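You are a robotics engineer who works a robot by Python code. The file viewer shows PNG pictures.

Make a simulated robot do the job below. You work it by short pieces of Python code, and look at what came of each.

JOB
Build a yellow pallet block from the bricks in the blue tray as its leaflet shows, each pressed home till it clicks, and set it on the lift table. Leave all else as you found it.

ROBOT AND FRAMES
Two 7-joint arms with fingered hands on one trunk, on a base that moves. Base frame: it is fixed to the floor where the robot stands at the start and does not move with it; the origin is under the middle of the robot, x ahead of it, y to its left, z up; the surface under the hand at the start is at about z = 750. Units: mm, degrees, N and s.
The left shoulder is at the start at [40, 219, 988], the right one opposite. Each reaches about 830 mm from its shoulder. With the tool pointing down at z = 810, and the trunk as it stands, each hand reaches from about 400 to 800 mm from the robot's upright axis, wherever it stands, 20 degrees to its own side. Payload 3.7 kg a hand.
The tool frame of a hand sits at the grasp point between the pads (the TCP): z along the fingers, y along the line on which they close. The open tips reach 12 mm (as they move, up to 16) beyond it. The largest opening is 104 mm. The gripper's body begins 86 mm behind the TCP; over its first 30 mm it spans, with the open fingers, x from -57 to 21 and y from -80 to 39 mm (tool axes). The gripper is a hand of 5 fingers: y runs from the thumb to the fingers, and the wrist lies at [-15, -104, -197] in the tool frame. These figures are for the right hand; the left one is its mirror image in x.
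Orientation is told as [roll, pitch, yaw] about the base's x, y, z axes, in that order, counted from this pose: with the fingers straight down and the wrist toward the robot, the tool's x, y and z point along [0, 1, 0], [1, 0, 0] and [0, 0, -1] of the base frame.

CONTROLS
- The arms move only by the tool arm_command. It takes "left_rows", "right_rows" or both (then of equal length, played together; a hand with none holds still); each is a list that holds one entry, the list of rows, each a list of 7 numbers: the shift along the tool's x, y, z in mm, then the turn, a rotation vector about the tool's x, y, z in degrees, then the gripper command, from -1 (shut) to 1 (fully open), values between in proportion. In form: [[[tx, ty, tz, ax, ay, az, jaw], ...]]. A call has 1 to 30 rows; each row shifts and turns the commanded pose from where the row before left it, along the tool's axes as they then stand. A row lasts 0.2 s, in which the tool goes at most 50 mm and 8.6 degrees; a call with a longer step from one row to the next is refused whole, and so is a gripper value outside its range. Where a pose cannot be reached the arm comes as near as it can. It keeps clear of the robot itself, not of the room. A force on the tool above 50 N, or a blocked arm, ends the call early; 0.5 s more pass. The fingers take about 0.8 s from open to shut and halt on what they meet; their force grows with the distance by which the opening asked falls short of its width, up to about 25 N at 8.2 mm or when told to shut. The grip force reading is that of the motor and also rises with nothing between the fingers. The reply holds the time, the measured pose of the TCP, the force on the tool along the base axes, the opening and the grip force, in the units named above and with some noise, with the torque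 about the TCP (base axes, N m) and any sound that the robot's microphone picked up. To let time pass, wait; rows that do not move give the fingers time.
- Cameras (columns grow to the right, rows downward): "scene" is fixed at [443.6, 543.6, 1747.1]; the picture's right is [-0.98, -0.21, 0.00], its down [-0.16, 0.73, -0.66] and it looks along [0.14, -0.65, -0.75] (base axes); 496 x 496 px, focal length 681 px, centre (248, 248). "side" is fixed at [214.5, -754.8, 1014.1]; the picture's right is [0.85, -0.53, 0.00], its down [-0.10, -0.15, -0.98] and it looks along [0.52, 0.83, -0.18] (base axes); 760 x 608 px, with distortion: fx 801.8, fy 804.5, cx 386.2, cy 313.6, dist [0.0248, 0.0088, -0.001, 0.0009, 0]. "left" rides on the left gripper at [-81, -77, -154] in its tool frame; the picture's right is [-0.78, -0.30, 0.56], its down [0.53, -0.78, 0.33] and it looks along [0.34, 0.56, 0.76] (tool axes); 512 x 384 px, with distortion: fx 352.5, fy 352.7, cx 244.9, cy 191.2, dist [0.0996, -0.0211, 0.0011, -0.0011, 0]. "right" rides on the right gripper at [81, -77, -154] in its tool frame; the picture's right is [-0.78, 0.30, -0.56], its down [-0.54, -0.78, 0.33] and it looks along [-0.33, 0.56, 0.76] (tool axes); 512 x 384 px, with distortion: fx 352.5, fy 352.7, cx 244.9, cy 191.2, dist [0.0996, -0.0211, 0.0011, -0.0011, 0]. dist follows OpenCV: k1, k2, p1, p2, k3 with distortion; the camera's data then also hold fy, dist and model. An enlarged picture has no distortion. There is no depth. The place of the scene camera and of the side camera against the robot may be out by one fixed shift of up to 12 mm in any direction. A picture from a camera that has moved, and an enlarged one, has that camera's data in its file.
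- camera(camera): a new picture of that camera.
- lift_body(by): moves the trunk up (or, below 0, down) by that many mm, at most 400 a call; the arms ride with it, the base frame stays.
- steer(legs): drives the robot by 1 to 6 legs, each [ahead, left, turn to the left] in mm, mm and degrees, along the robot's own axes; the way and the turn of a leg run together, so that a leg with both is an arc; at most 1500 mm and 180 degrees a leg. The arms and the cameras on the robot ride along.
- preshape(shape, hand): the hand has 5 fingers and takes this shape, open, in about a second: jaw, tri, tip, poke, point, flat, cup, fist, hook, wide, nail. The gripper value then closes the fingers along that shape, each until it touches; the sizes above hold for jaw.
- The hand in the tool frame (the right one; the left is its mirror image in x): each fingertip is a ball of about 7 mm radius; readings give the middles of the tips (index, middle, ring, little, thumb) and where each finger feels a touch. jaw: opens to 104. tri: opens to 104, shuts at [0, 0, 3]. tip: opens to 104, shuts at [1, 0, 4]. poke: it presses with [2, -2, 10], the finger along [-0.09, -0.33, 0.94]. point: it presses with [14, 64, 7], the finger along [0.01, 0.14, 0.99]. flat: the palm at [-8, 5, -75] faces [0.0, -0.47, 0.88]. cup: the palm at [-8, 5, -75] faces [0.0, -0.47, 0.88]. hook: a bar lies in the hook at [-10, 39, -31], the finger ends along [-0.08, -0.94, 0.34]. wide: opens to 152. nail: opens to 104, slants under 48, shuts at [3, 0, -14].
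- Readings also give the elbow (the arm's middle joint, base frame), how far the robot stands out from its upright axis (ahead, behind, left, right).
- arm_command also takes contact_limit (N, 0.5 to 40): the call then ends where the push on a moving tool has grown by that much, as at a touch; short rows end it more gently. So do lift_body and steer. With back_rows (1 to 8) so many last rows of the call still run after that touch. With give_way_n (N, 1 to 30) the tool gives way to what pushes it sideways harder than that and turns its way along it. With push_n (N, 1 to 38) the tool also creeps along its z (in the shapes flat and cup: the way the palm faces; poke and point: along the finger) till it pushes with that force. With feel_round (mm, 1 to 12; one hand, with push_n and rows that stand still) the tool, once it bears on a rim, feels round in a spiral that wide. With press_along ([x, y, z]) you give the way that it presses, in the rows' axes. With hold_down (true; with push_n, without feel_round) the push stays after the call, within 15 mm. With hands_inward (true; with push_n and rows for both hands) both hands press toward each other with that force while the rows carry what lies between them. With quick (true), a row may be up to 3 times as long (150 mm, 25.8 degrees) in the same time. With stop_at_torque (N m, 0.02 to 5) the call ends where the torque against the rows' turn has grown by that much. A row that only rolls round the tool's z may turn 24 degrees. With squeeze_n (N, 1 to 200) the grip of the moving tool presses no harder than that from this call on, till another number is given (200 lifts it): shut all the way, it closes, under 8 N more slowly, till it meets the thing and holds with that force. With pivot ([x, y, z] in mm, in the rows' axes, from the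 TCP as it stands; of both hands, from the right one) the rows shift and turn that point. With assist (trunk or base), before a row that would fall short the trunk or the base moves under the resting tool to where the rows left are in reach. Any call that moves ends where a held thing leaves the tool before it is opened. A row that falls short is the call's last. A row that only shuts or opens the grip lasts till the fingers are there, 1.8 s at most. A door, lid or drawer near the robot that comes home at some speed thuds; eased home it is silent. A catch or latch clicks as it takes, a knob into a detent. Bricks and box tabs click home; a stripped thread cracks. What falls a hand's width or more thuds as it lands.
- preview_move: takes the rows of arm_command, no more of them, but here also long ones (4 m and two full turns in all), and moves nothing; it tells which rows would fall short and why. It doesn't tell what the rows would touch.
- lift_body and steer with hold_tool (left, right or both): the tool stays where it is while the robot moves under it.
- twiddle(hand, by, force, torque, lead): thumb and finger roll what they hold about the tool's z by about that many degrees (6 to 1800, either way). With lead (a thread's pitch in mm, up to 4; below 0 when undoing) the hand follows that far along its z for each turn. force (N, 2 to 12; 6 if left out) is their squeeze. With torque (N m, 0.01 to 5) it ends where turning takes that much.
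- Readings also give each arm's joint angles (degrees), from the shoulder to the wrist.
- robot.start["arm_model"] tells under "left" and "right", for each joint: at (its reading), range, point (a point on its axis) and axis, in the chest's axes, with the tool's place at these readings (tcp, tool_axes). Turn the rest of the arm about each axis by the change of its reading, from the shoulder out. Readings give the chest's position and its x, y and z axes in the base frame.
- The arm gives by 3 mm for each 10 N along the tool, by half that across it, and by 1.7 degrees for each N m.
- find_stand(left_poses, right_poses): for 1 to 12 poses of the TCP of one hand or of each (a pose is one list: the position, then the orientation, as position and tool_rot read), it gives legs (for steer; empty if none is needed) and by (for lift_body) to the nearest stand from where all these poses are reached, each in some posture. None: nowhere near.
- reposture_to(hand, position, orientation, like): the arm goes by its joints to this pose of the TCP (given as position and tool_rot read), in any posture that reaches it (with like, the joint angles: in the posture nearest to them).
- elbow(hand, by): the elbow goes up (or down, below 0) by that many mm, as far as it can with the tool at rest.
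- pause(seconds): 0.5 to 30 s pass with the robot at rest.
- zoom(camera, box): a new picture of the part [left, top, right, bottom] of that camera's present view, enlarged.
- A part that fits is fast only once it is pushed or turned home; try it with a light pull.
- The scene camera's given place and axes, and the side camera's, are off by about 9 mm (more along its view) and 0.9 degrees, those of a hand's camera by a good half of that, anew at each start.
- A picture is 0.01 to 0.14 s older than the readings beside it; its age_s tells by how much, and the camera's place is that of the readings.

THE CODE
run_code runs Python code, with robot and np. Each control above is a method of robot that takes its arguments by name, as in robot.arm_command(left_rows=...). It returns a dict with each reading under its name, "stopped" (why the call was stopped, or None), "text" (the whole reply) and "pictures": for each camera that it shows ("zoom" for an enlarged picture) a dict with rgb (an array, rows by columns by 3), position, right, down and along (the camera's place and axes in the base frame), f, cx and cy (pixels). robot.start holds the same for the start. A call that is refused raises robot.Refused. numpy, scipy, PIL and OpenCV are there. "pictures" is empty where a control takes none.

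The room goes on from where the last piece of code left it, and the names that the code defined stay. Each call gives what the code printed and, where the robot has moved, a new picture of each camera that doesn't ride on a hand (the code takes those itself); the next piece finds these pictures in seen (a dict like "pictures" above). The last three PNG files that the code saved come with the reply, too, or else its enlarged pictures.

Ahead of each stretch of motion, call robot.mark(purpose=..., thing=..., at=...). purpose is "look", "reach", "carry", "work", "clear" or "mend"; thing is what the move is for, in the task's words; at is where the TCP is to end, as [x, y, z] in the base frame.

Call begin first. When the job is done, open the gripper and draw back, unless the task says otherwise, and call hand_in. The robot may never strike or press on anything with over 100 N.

Request:
begin()

```text
The code runs in /workdir/runs/start0.
time_s: 0.0
left_position: [526.7, 126.6, 899.9]
left_tool_rot: [0.0, 0.1, 0.1]
left_contact_force: [0.4, 0.0, -0.8]
left_ft_torque: [-0.01, -0.01, -0.02]
left_gripper_width: 103.5
left_gripper_force: 0.0
left_shape: jaw
left_fingertips: [[-5.6, 57.8, 2.7], [11.0, 59.2, 3.5], [28.7, 60.4, -0.1], [42.6, 56.7, -18.9], [-0.5, -59.1, 1.8]]
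left_joint angles: [71.7, 26.1, -43.5, 104.9, 44.3, -110.5, 49.3]
left_elbow: [317.6, 346.9, 913.1]
right_position: [430.5, -310.6, 868.2]
right_tool_rot: [0.1, 0.1, 0.1]
right_contact_force: [0.0, 0.2, -0.8]
right_ft_torque: [0.01, 0.0, -0.02]
right_gripper_width: 103.5
right_gripper_force: 0.0
right_shape: jaw
right_fingertips: [[5.8, 59.0, 3.7], [-11.1, 58.3, 4.6], [-28.0, 59.9, -0.3], [-42.3, 56.9, -19.1], [-0.1, -58.9, 3.3]]
right_joint angles: [-10.7, 126.4, 9.3, 125.8, 85.4, -41.0, 56.8]
right_elbow: [94.5, -474.9, 1173.7]
trunk travel left (down, up): [-225.0, 246.0]
robot x, y, heading: [-2.0, 2.0, -0.0]
stands out: [603.0, 428.0, 420.0, 553.0]
chest position: [0.1, -0.7, 987.7]
chest axes: [[1.0, 0.0, -0.0011], [0.0, 1.0, 0.0009], [0.0011, -0.0009, 1.0]]
at 0 s; pictures: scene, side
```

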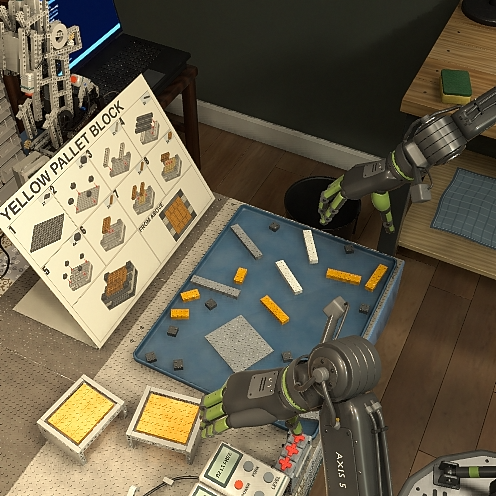

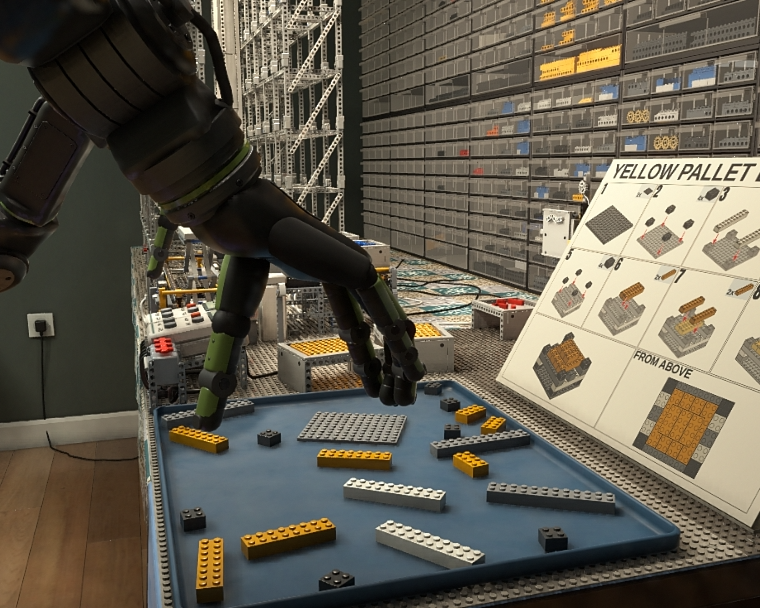

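```python
from PIL import Image
import cv2, json
print(robot.start.keys())
def save(p,name):
    Image.fromarray(np.asarray(p['rgb']).astype(np.uint8)).save(name)
r=robot.zoom(camera='scene',box=[0,70,220,350]); z1=r['pictures']['zoom']; save(z1,'z1.png')
print({k:v for k,v in z1.items() if k!='rgb'}, z1['rgb'].shape)
r=robot.zoom(camera='side',box=[490,150,760,530]); z2=r['pictures']['zoom']; save(z2,'z2.png')
print({k:v for k,v in z2.items() if k!='rgb'}, z2['rgb'].shape)
r=robot.zoom(camera='scene',box=[120,180,420,480]); z3=r['pictures']['zoom']; save(z3,'z3.png')
print({k:v for k,v in z3.items() if k!='rgb'}, z3['rgb'].shape)
print(robot.start['arm_model'])
```

```text
dict_keys(['stopped', 'text', 'time_s', 'left_position', 'left_tool_rot', 'left_contact_force', 'left_ft_torque', 'left_gripper_width', 'left_gripper_force', 'left_shape', 'left_fingertips', 'left_joint angles', 'left_elbow', 'right_position', 'right_tool_rot', 'right_contact_force', 'right_ft_torque', 'right_gripper_width', 'right_gripper_force', 'right_shape', 'right_fingertips', 'right_joint angles', 'right_elbow', 'trunk travel left (down, up)', 'robot x, y, heading', 'stands out', 'chest position', 'chest axes', 'pictures', 'arm_model'])
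{'position': array([ 443.6,  543.6, 1747.1]), 'right': array([-0.977, -0.213,  0.   ]), 'down': array([-0.1598,  0.7329, -0.6613]), 'along': array([ 0.1409, -0.6461, -0.7502]), 'f': 1207.0, 'cx': 439.3, 'cy': 315.3, 'age_s': 0.087} (496, 496, 3)
{'position': array([ 214.5, -754.8, 1014.1]), 'right': array([ 0.8473, -0.531 ,  0.    ]), 'down': array([-0.0957, -0.1527, -0.9836]), 'along': array([ 0.5223,  0.8335, -0.1803]), 'f': 1286.8, 'cx': 130.6, 'cy': 261.0, 'age_s': 0.099} (607, 760, 3)
{'position': array([ 443.6,  543.6, 1747.1]), 'right': array([-0.977, -0.213,  0.   ]), 'down': array([-0.1598,  0.7329, -0.6613]), 'along': array([ 0.1409, -0.6461, -0.7502]), 'f': 1126.5, 'cx': 211.6, 'cy': 112.4, 'age_s': 0.087} (496, 496, 3)
{'left': {'at': [71.71, 26.07, -43.48, 104.91, 44.28, -110.46, 49.35], 'range': [[-66.0, 170.0], [-23.0, 147.0], [-147.0, 147.0], [2.0, 144.0], [-164.0, 164.0], [-115.0, 115.0], [-172.0, 172.0]], 'point': [[38.9, 151.5, 0.5], [38.9, 220.0, 0.4], [120.1, 261.8, -26.3], [319.8, 347.0, -76.9], [365.0, 285.8, -18.6], [420.2, 144.5, 110.3], [453.3, 144.4, 66.4]], 'axis': [[0.0, -1.0, 0.0009], [0.3128, 0.0008, 0.9498], [-0.8532, -0.4392, 0.2813], [0.0876, -0.6524, -0.7528], [-0.2773, 0.7098, -0.6475], [-0.6052, -0.6525, -0.4561], [-0.6022, 0.0005, 0.7983]], 'slides': [False, False, False, False, False, False, False], 'tcp': [524.7, 129.3, -86.9], 'tool_axes': [[-0.0008, 1.0, -0.0012], [1.0, 0.0008, 0.0005], [0.0005, -0.0012, -1.0]]}, 'right': {'at': [-10.69, 126.36, 9.26, 125.84, 85.39, -41.0, 56.78], 'range': [[-66.0, 170.0], [-23.0, 147.0], [-147.0, 147.0], [2.0, 144.0], [-164.0, 164.0], [-115.0, 115.0], [-172.0, 172.0]], 'point': [[38.9, -149.7, 0.8], [38.9, -218.3, 0.8], [49.3, -294.8, 56.3], [93.5, -471.6, 184.8], [176.4, -432.2, 157.4], [324.1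, -323.0, 80.6], [357.2, -323.0, 36.7]], 'axis': [[0.0, -1.0, 0.0009], [-0.9829, 0.0002, 0.1844], [0.1093, -0.8048, 0.5834], [-0.0116, 0.5858, 0.8103], [0.7417, 0.5486, -0.3859], [0.6675, -0.5475, 0.5047], [0.6028, -0.0006, -0.7979]], 'slides': [False, False, False, False, False, False, False], 'tcp': [428.7, -308.1, -116.5], 'tool_axes': [[0.0, 1.0, -0.0008], [1.0, 0.0, 0.0012], [0.0012, -0.0008, -1.0]]}}
at 0 s; pictures: z1.png, z2.png, z3.png
```

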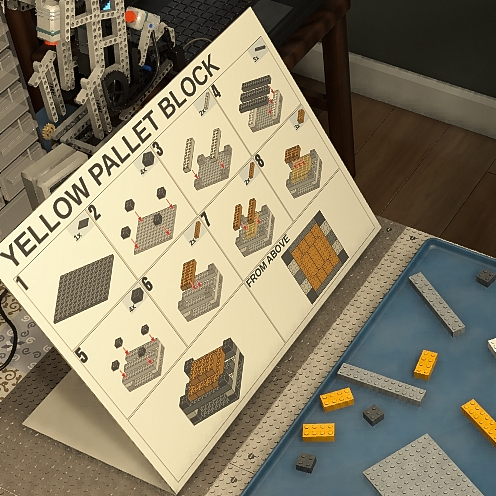

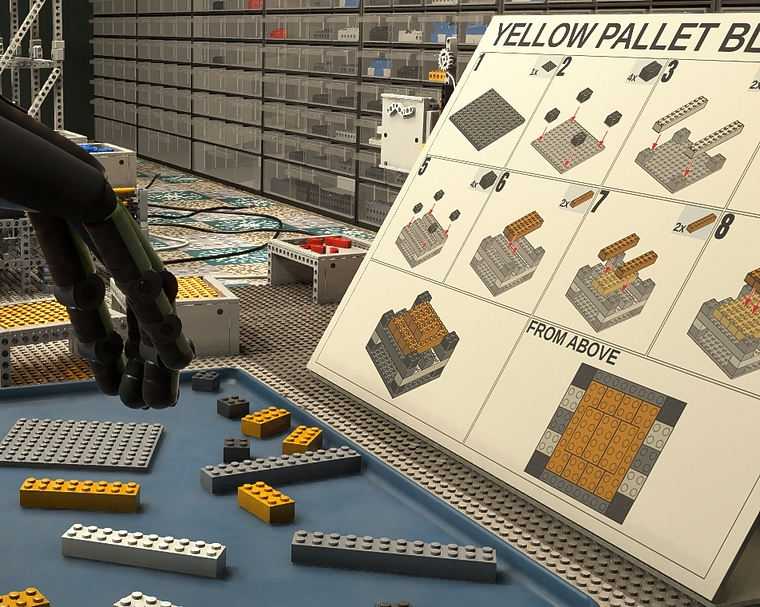

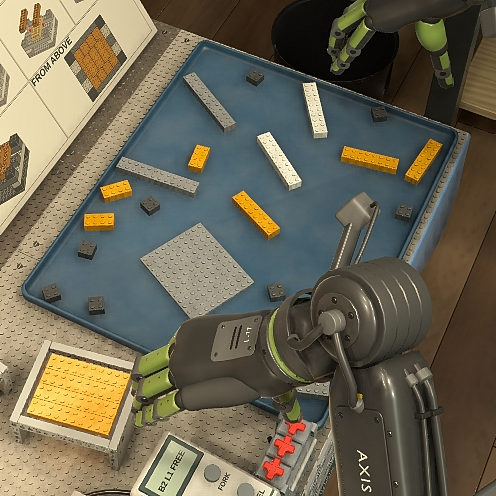

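```python
def Z(cam,box,name=None):
    p=robot.zoom(camera=cam,box=[float(b) for b in box])['pictures']['zoom']
    if name: save(p,name)
    return p
a=Z('side',[575,175,700,275],'a.png')
b=Z('side',[655,175,760,280],'b.png')
c=Z('side',[535,245,660,345],'c.png')
```

```text
at 0 s; pictures: a.png, b.png, c.png
```

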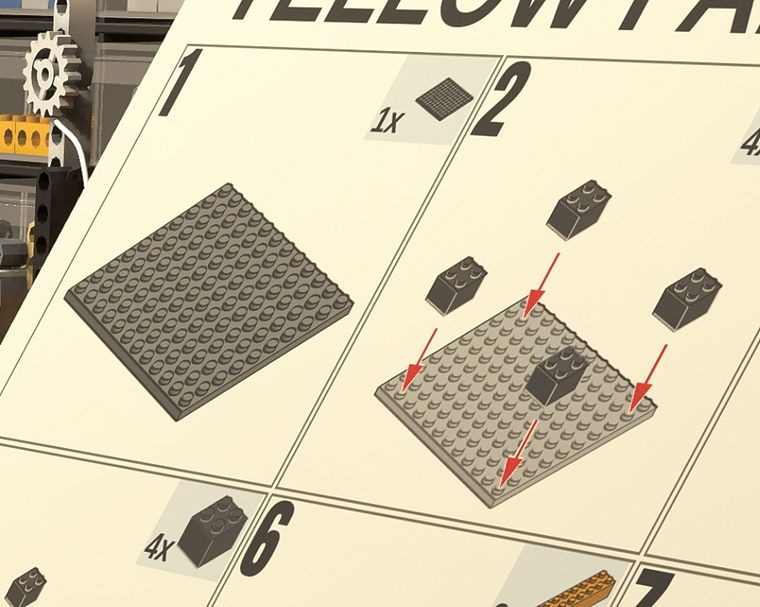

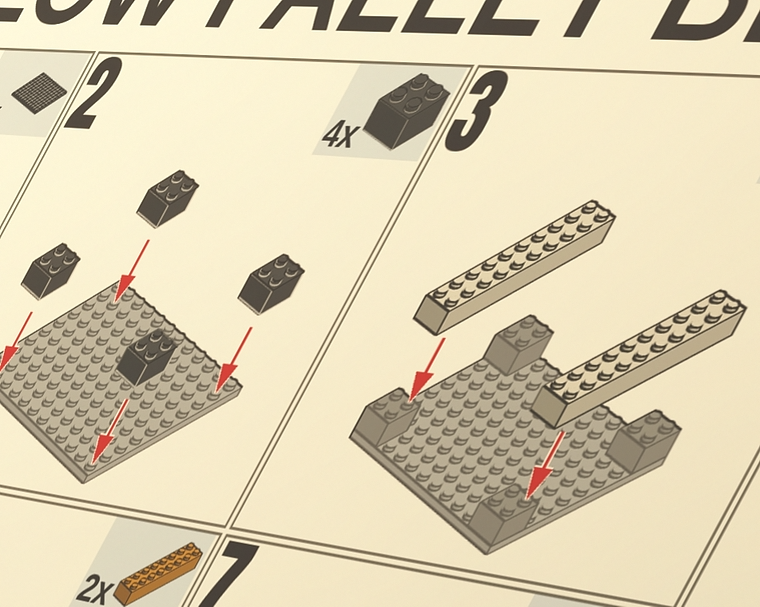

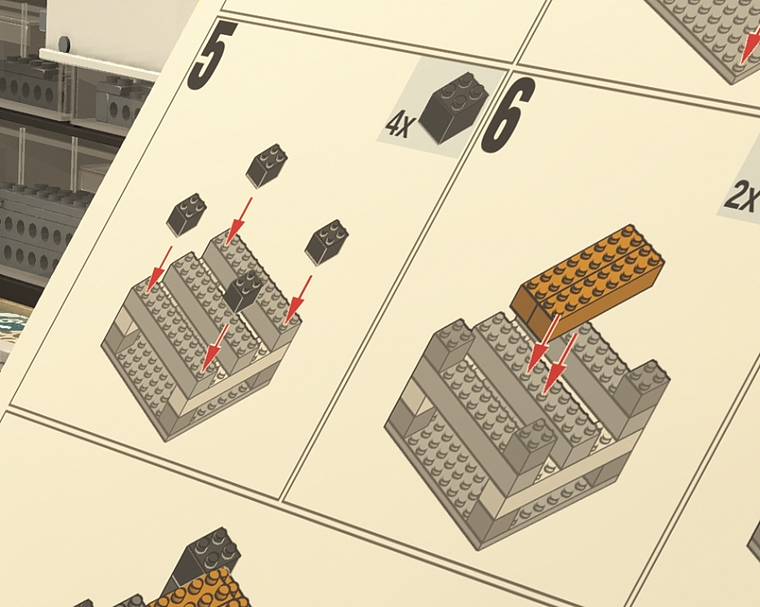

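```python
a=Z('side',[640,265,760,400],'a.png')
b=Z('side',[510,315,630,411],'b.png')
c=Z('side',[610,365,750,485],'c.png')
```

```text
at 0 s; pictures: a.png, b.png, c.png
```

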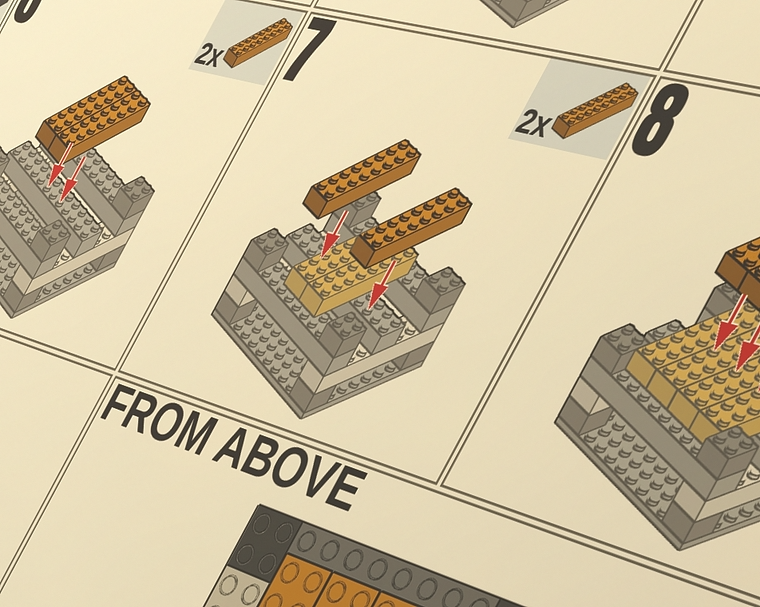

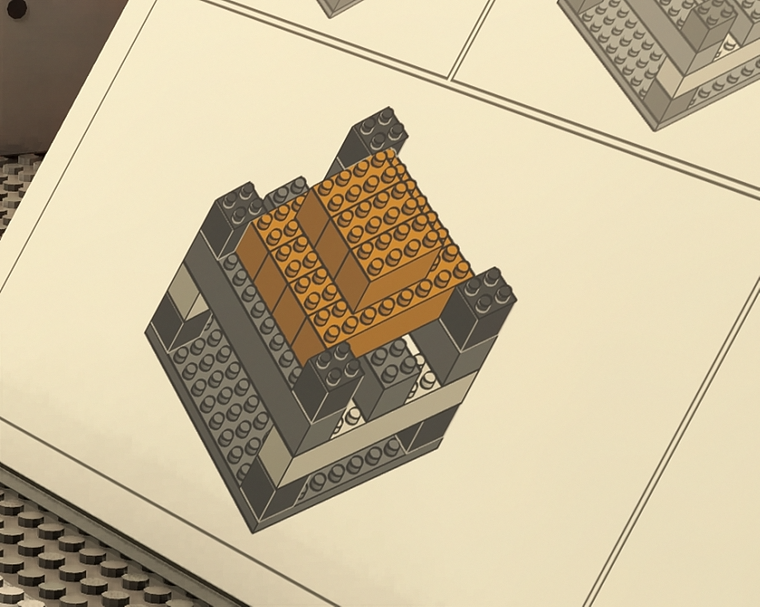

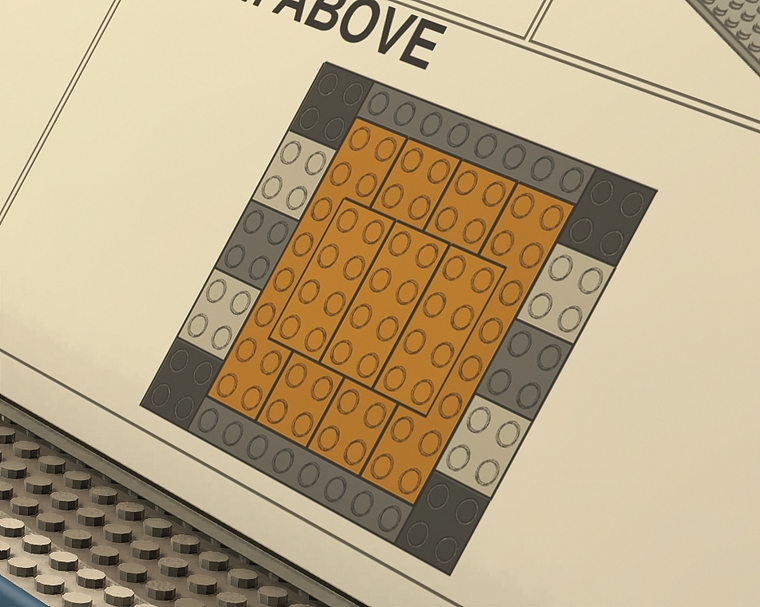

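```python
a=Z('scene',[110,85,193,168],'a.png')
b=Z('scene',[120,135,203,218],'b.png')
c=Z('scene',[135,170,218,253],'c.png')
```

```text
at 0 s; pictures: a.png, b.png, c.png
```

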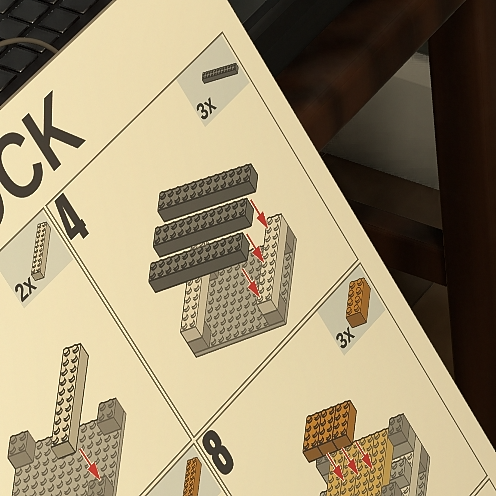

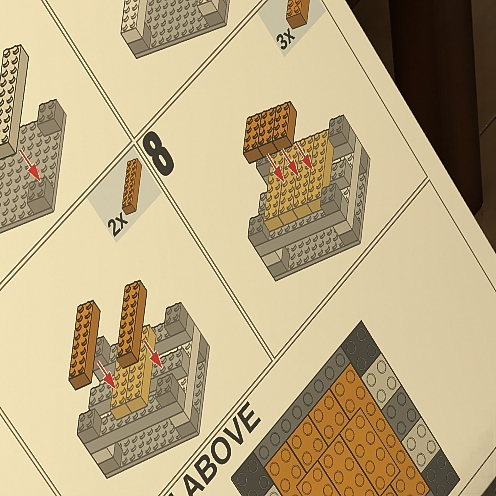

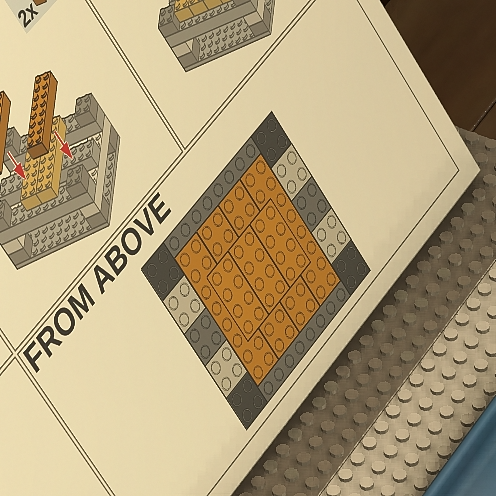

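```python
a=Z('scene',[20,330,186,496],'a.png')
b=Z('scene',[160,340,316,496],'b.png')
c=Z('side',[130,230,470,450],'c.png')
```

```text
at 0 s; pictures: a.png, b.png, c.png
```

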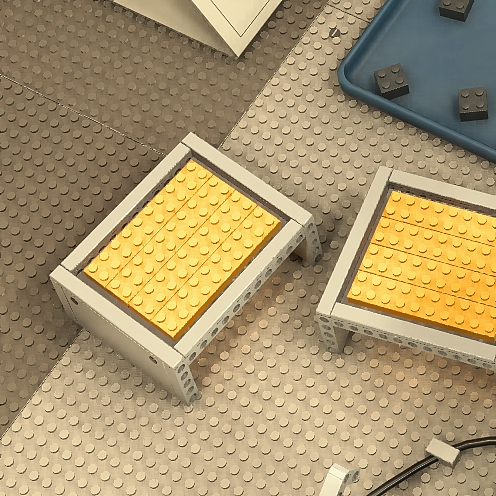

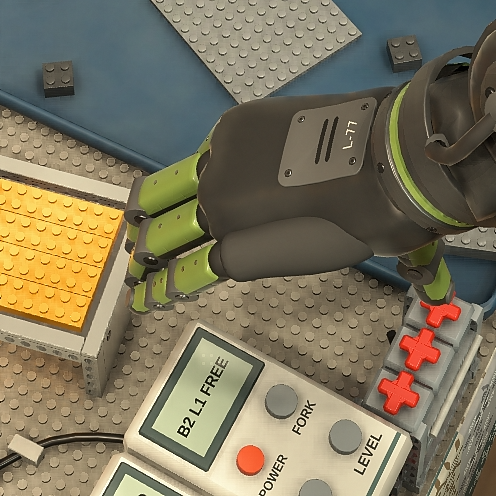

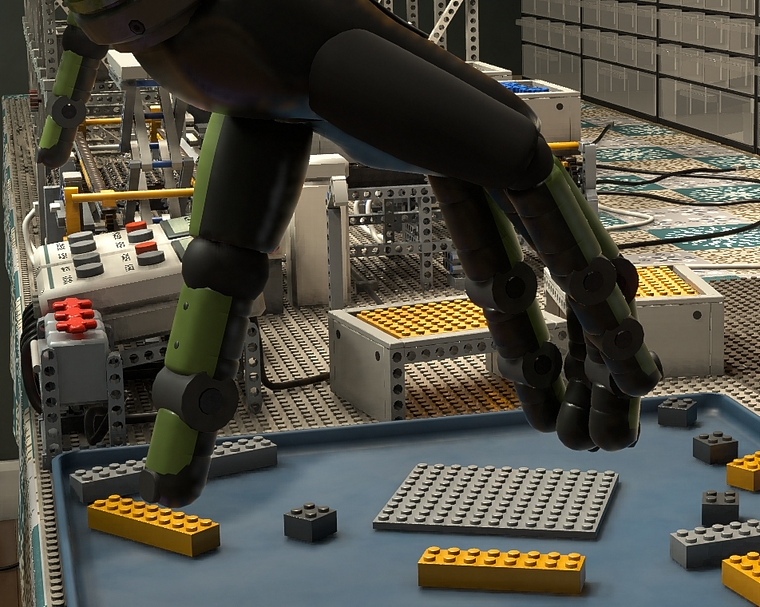

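```python
def C(cam,name=None):
    p=robot.camera(camera=cam)['pictures'][cam]
    if name: save(p,name)
    return p
a=Z('side',[130,200,280,330],'a.png')
L0=C('left','b.png'); R0=C('right','c.png')
print({k:v for k,v in L0.items() if k!='rgb'})
print({k:v for k,v in robot.start['pictures']['side'].items() if k!='rgb'})
```

```text
{'position': array([ 450. ,   48.1, 1051.3]), 'right': array([-0.2975, -0.777 , -0.5548]), 'down': array([-0.778 ,  0.5341, -0.3308]), 'along': array([ 0.5533,  0.3333, -0.7634]), 'f': 352.5, 'cx': 244.9, 'cy': 191.2, 'fy': 352.7, 'dist': array([ 0.0996, -0.0211,  0.0011, -0.0011,  0.    ]), 'model': 'radial', 'age_s': 0.089}
{'position': array([ 214.5, -754.8, 1014.1]), 'right': array([ 0.8473, -0.531 ,  0.    ]), 'down': array([-0.0957, -0.1527, -0.9836]), 'along': array([ 0.5223,  0.8335, -0.1803]), 'f': 801.8, 'cx': 386.2, 'cy': 313.6, 'fy': 804.5, 'dist': array([ 0.0248,  0.0088, -0.001 ,  0.0009,  0.    ]), 'model': 'radial', 'age_s': 0.099}
at 0 s; pictures: a.png, b.png, c.png
```

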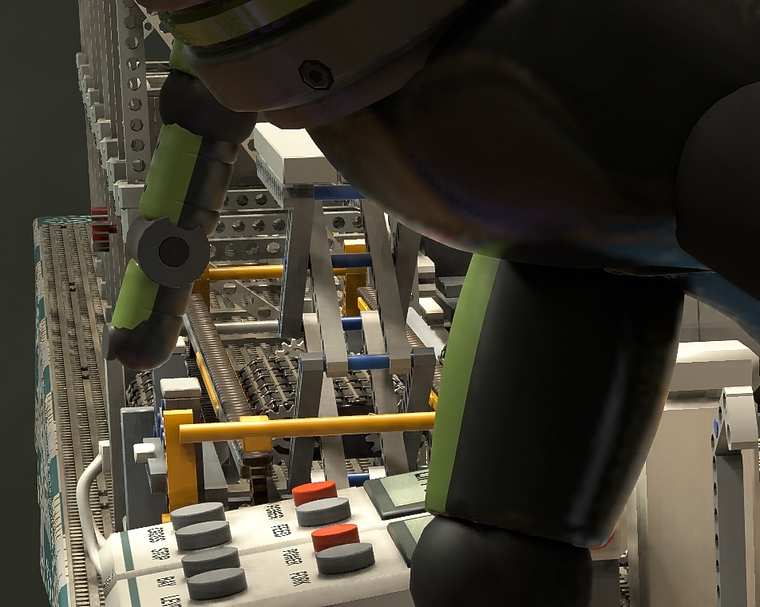

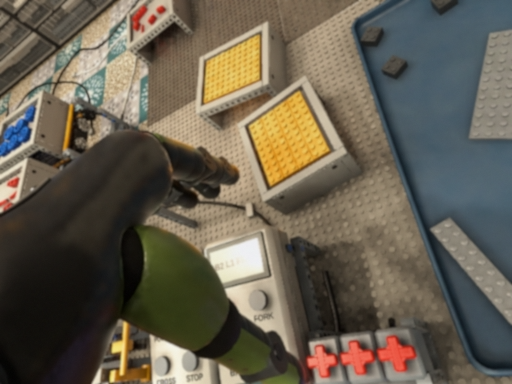

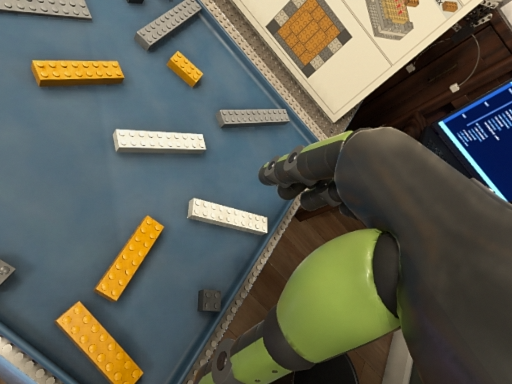

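```python
from scipy.spatial.transform import Rotation as Rot
from scipy.optimize import least_squares
np.set_printoptions(precision=2,suppress=True,linewidth=160)
def camR(p):
    M=np.array([p['right'],p['down'],p['along']],float)
    U,_,Vt=np.linalg.svd(M); return U@Vt
def proj(p,P):
    P=np.atleast_2d(np.asarray(P,float)); q=(P-p['position'])@camR(p).T
    x=q[:,0]/q[:,2]; y=q[:,1]/q[:,2]
    if p.get('dist') is not None:
        k1,k2,p1,p2,k3=p['dist']; r2=x*x+y*y; d=1+k1*r2+k2*r2**2+k3*r2**3
        x,y=x*d+2*p1*x*y+p2*(r2+2*x*x), y*d+p1*(r2+2*y*y)+2*p2*x*y
    return np.c_[p['f']*x+p['cx'],p.get('fy',p['f'])*y+p['cy']]
def ray(p,uv):
    uv=np.atleast_2d(np.asarray(uv,float))
    K=np.array([[p['f'],0,p['cx']],[0,p.get('fy',p['f']),p['cy']],[0,0,1]])
    n=cv2.undistortPoints(uv.reshape(-1,1,2),K,np.asarray(p['dist'],float) if p.get('dist') is not None else None).reshape(-1,2)
    d=np.c_[n,np.ones(len(n))]@camR(p); return d/np.linalg.norm(d,axis=1,keepdims=True)
def onz(p,uv,z):
    d=ray(p,uv); t=(z-p['position'][2])/d[:,2]; return p['position']+d*t[:,None]
def tri(obs):
    A=np.zeros((3,3)); b=np.zeros(3)
    for p,uv in obs:
        d=ray(p,uv)[0]; M=np.eye(3)-np.outer(d,d); A+=M; b+=M@p['position']
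    X=np.linalg.solve(A,b)
    return X,[np.linalg.norm(np.cross(X-p['position'],ray(p,uv)[0])) for p,uv in obs]
def topview(p,z,x0,x1,y0,y1,s=2.0,grid=50):
    # picture up = +x, picture left = +y
    xs=np.arange(x1,x0,-1/s); ys=np.arange(y1,y0,-1/s)
    X,Y=np.meshgrid(xs,ys,indexing='ij')
    uv=proj(p,np.c_[X.ravel(),Y.ravel(),np.full(X.size,z)]).reshape(*X.shape,2).astype(np.float32)
    im=cv2.remap(np.asarray(p['rgb']).astype(np.uint8),uv[...,0],uv[...,1],cv2.INTER_CUBIC)
    if grid:
        im=im.copy()
        for x in np.arange(np.ceil(x0/grid)*grid,x1,grid):
            r=int((x1-x)*s); cv2.line(im,(0,r),(im.shape[1],r),(255,255,255),1); cv2.putText(im,str(int(x)),(2,r-2),0,0.45,(255,80,80),1)
        for y in np.arange(np.ceil(y0/grid)*grid,y1,grid):
            c=int((y1-y)*s); cv2.line(im,(c,0),(c,im.shape[0]),(255,255,255),1); cv2.putText(im,str(int(y)),(c+2,12),0,0.45,(255,80,80),1)
    return im
def sv(im,name): Image.fromarray(im).save(name)
S0=robot.start['pictures']['scene']; D0=robot.start['pictures']['side']
# plate corners
print(tri([(S0,(205,337)),(D0,(407,414)),(L0,(491,31))]))
print(tri([(S0,(238,375)),(D0,(317,412)),(L0,(469,138))]))
sv(topview(z3,762,350,800,-350,150),'a.png')
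sv(topview(R0,762,350,800,-350,150),'b.png')
l=Z('left',[340,0,512,130],'c.png')
```

```text
(array([658.24, -82.5 , 759.66]), [np.float64(6.546147316913408), np.float64(2.763663684191699), np.float64(8.045890783713089)])
(array([585.46, -20.95, 759.69]), [np.float64(6.875771535799268), np.float64(2.386728652339534), np.float64(7.507494115741959)])
at 0 s; pictures: a.png, b.png, c.png
```

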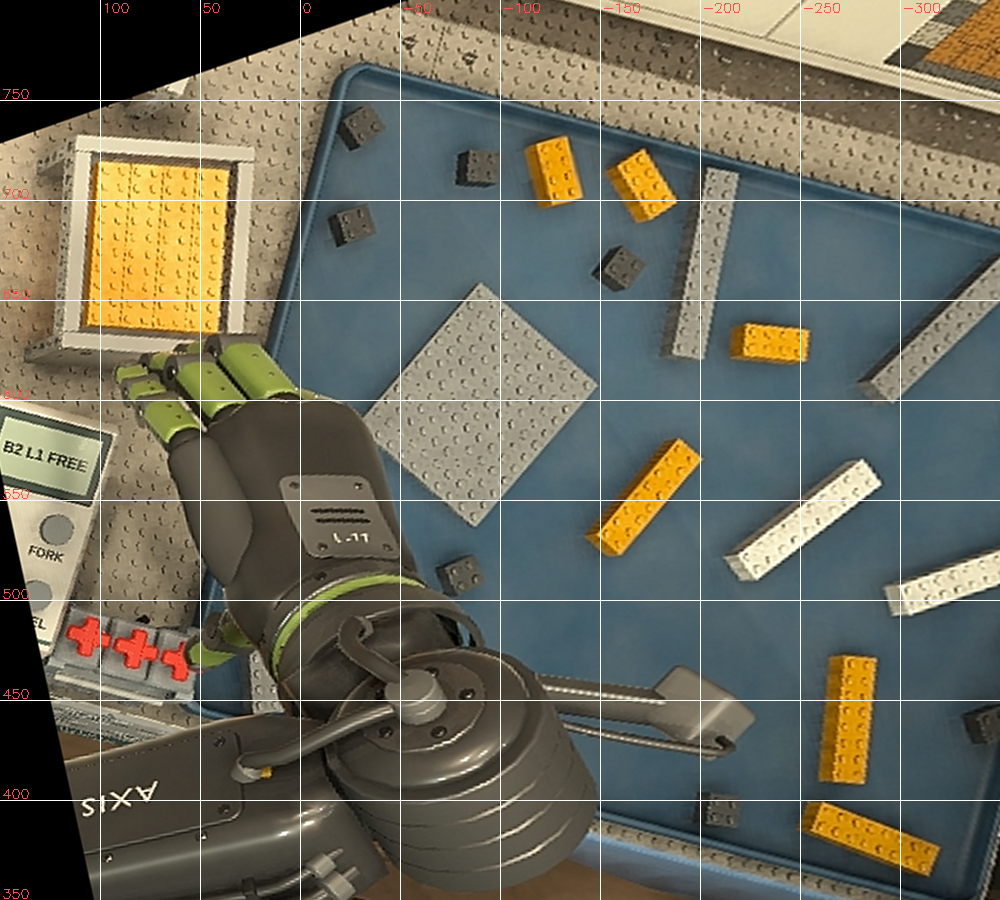

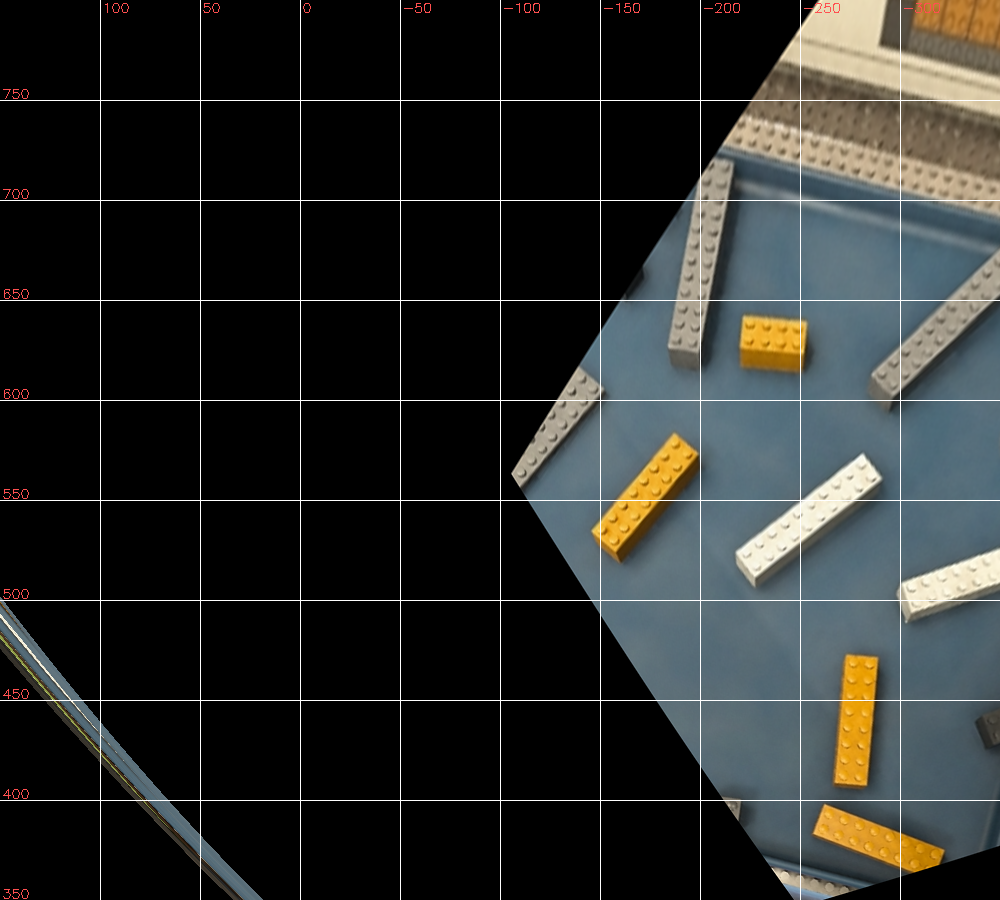

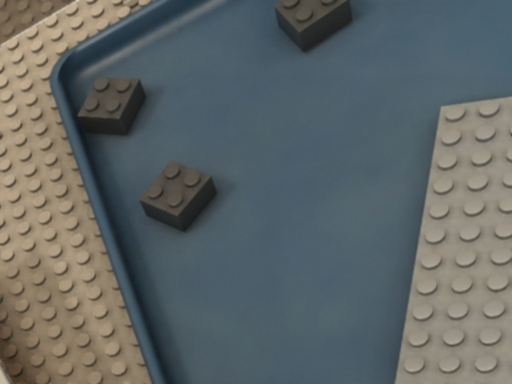

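```python
import time
def mosaic(cam,box,k=6):
    W,H={'scene':(496,496),'side':(760,608),'left':(512,384),'right':(512,384)}[cam]
    w,h=W/k,H/k
    nx=int(np.ceil((box[2]-box[0])/(w*0.9))); ny=int(np.ceil((box[3]-box[1])/(h*0.9)))
    xs=np.linspace(box[0],box[2]-w,nx) if nx>1 else [np.clip((box[0]+box[2]-w)/2,0,W-w)]
    ys=np.linspace(box[1],box[3]-h,ny) if ny>1 else [np.clip((box[1]+box[3]-h)/2,0,H-h)]
    T=[Z(cam,[x,y,x+w,y+h]) for y in ys for x in xs]
    f=T[0]['f']
    x0=min(-t['cx']*f/t['f'] for t in T); y0=min(-t['cy']*f/t['f'] for t in T)
    x1=max((t['rgb'].shape[1]-t['cx'])*f/t['f'] for t in T); y1=max((t['rgb'].shape[0]-t['cy'])*f/t['f'] for t in T)
    Wd,Hd=int(x1-x0),int(y1-y0)
    acc=np.zeros((Hd,Wd,3),np.float32); ws=np.zeros((Hd,Wd),np.float32)
    for t in T:
        s=f/t['f']; M=np.array([[s,0,-x0-s*t['cx']],[0,s,-y0-s*t['cy']]])
        hh,ww=t['rgb'].shape[:2]
        wt=np.minimum.outer(np.minimum(np.arange(hh),np.arange(hh)[::-1]),np.minimum(np.arange(ww),np.arange(ww)[::-1])).astype(np.float32)+1e-3
        wv=cv2.warpAffine(wt,M,(Wd,Hd)); acc+=cv2.warpAffine(t['rgb'].astype(np.float32),M,(Wd,Hd),flags=cv2.INTER_CUBIC,borderMode=cv2.BORDER_REPLICATE)*wv[...,None]; ws+=wv
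    out={k_:np.mean([t[k_] for t in T],axis=0) for k_ in('position','right','down','along')}
    out.update(f=f,cx=-x0,cy=-y0,rgb=np.clip(acc/np.maximum(ws,1e-6)[...,None],0,255).astype(np.uint8))
    return out
t=time.time()
MS=mosaic('scene',[125,195,415,450]); print(time.time()-t,MS['rgb'].shape,MS['f'])
MD=mosaic('side',[140,370,700,608],4); print(time.time()-t,MD['rgb'].shape)
MR=mosaic('right',[0,0,320,384],3); print(time.time()-t,MR['rgb'].shape)
ML=mosaic('left',[340,0,512,384],3); print(time.time()-t,ML['rgb'].shape)
sv(topview(MS,764,330,790,-420,70,2.5),'a.png'); save(MD,'b.png'); save(MR,'c.png')
print(robot.pause.__doc__)
```

```text
18.602280139923096 (1529, 1739, 3) 4086.6
32.699848651885986 (950, 2237, 3)
43.78157067298889 (1157, 961, 3)
50.92829442024231 (1142, 517, 3)
None
at 0 s; pictures: a.png, c.png
```

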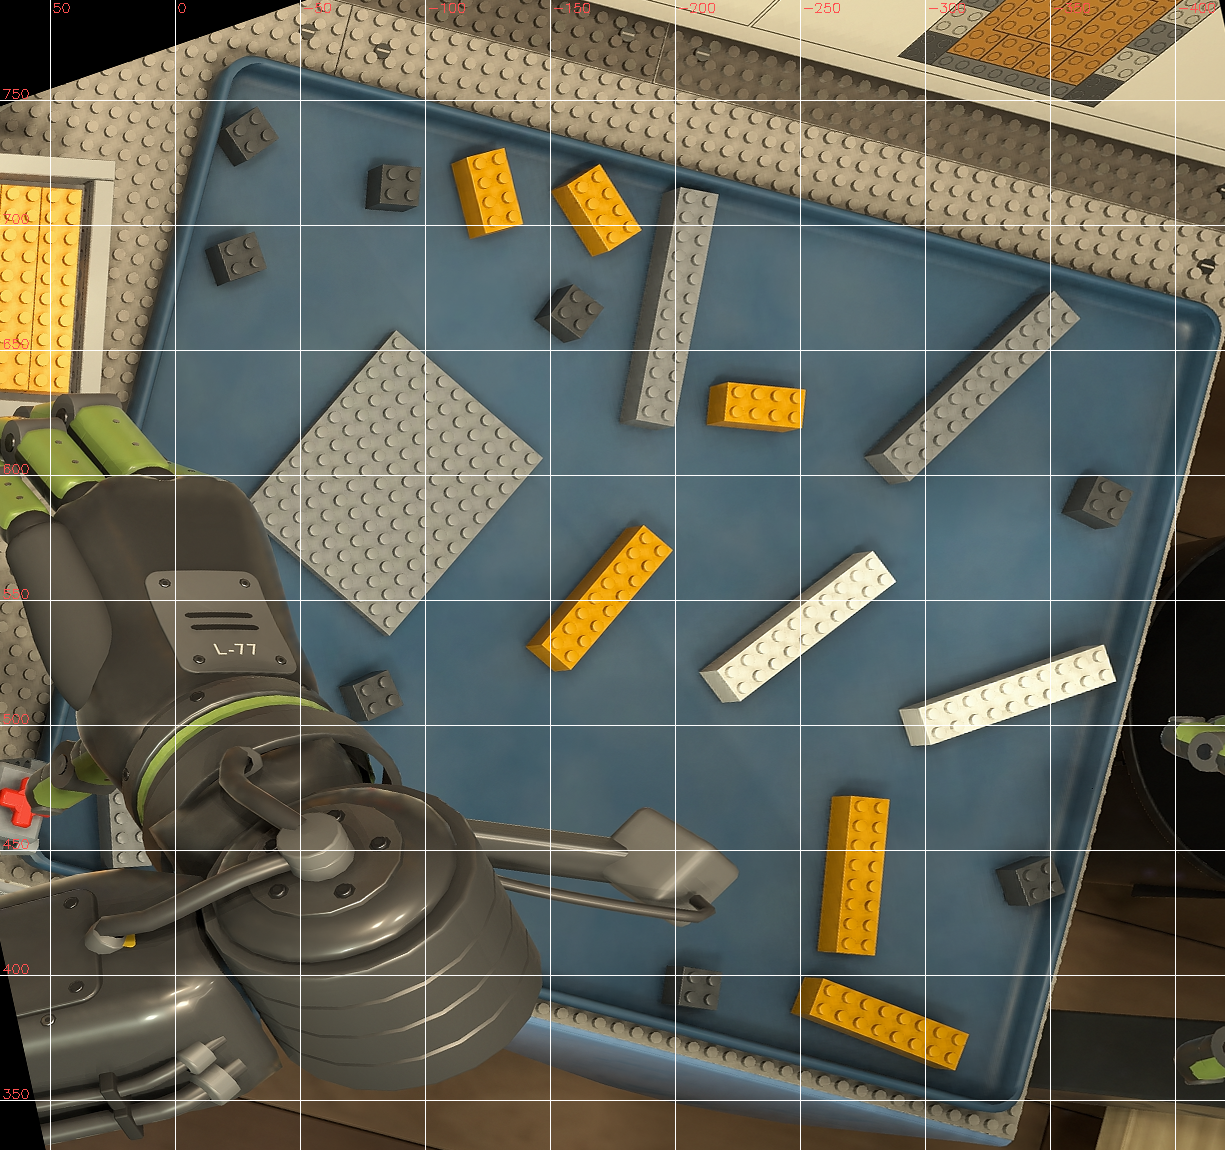

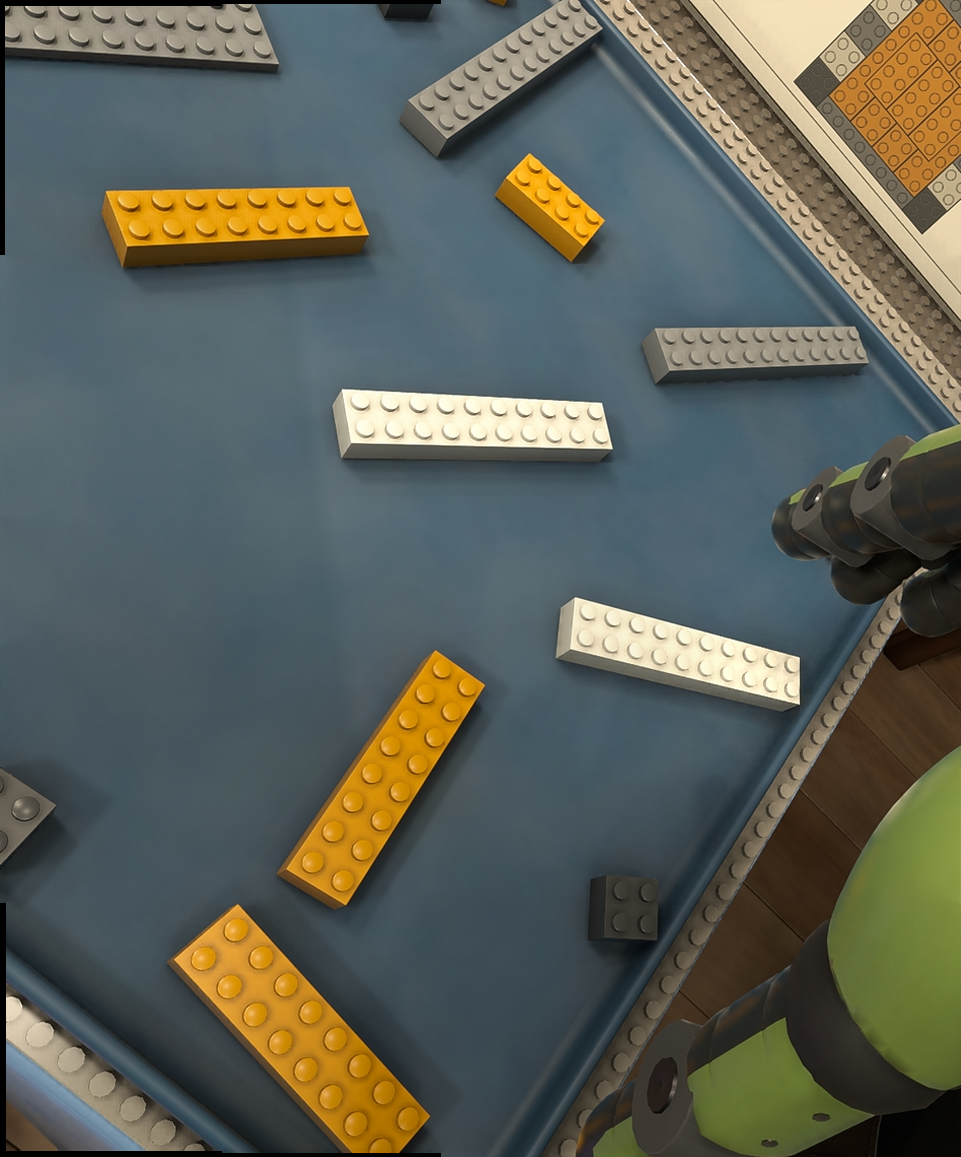

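```python
Image.fromarray(MD['rgb']).resize((1500,637),Image.LANCZOS).save('a.png')
save(ML,'b.png')
sv(topview(MD,764,330,790,-420,70,2.5),'c.png')
```

```text
at 0 s; pictures: a.png, b.png, c.png
```

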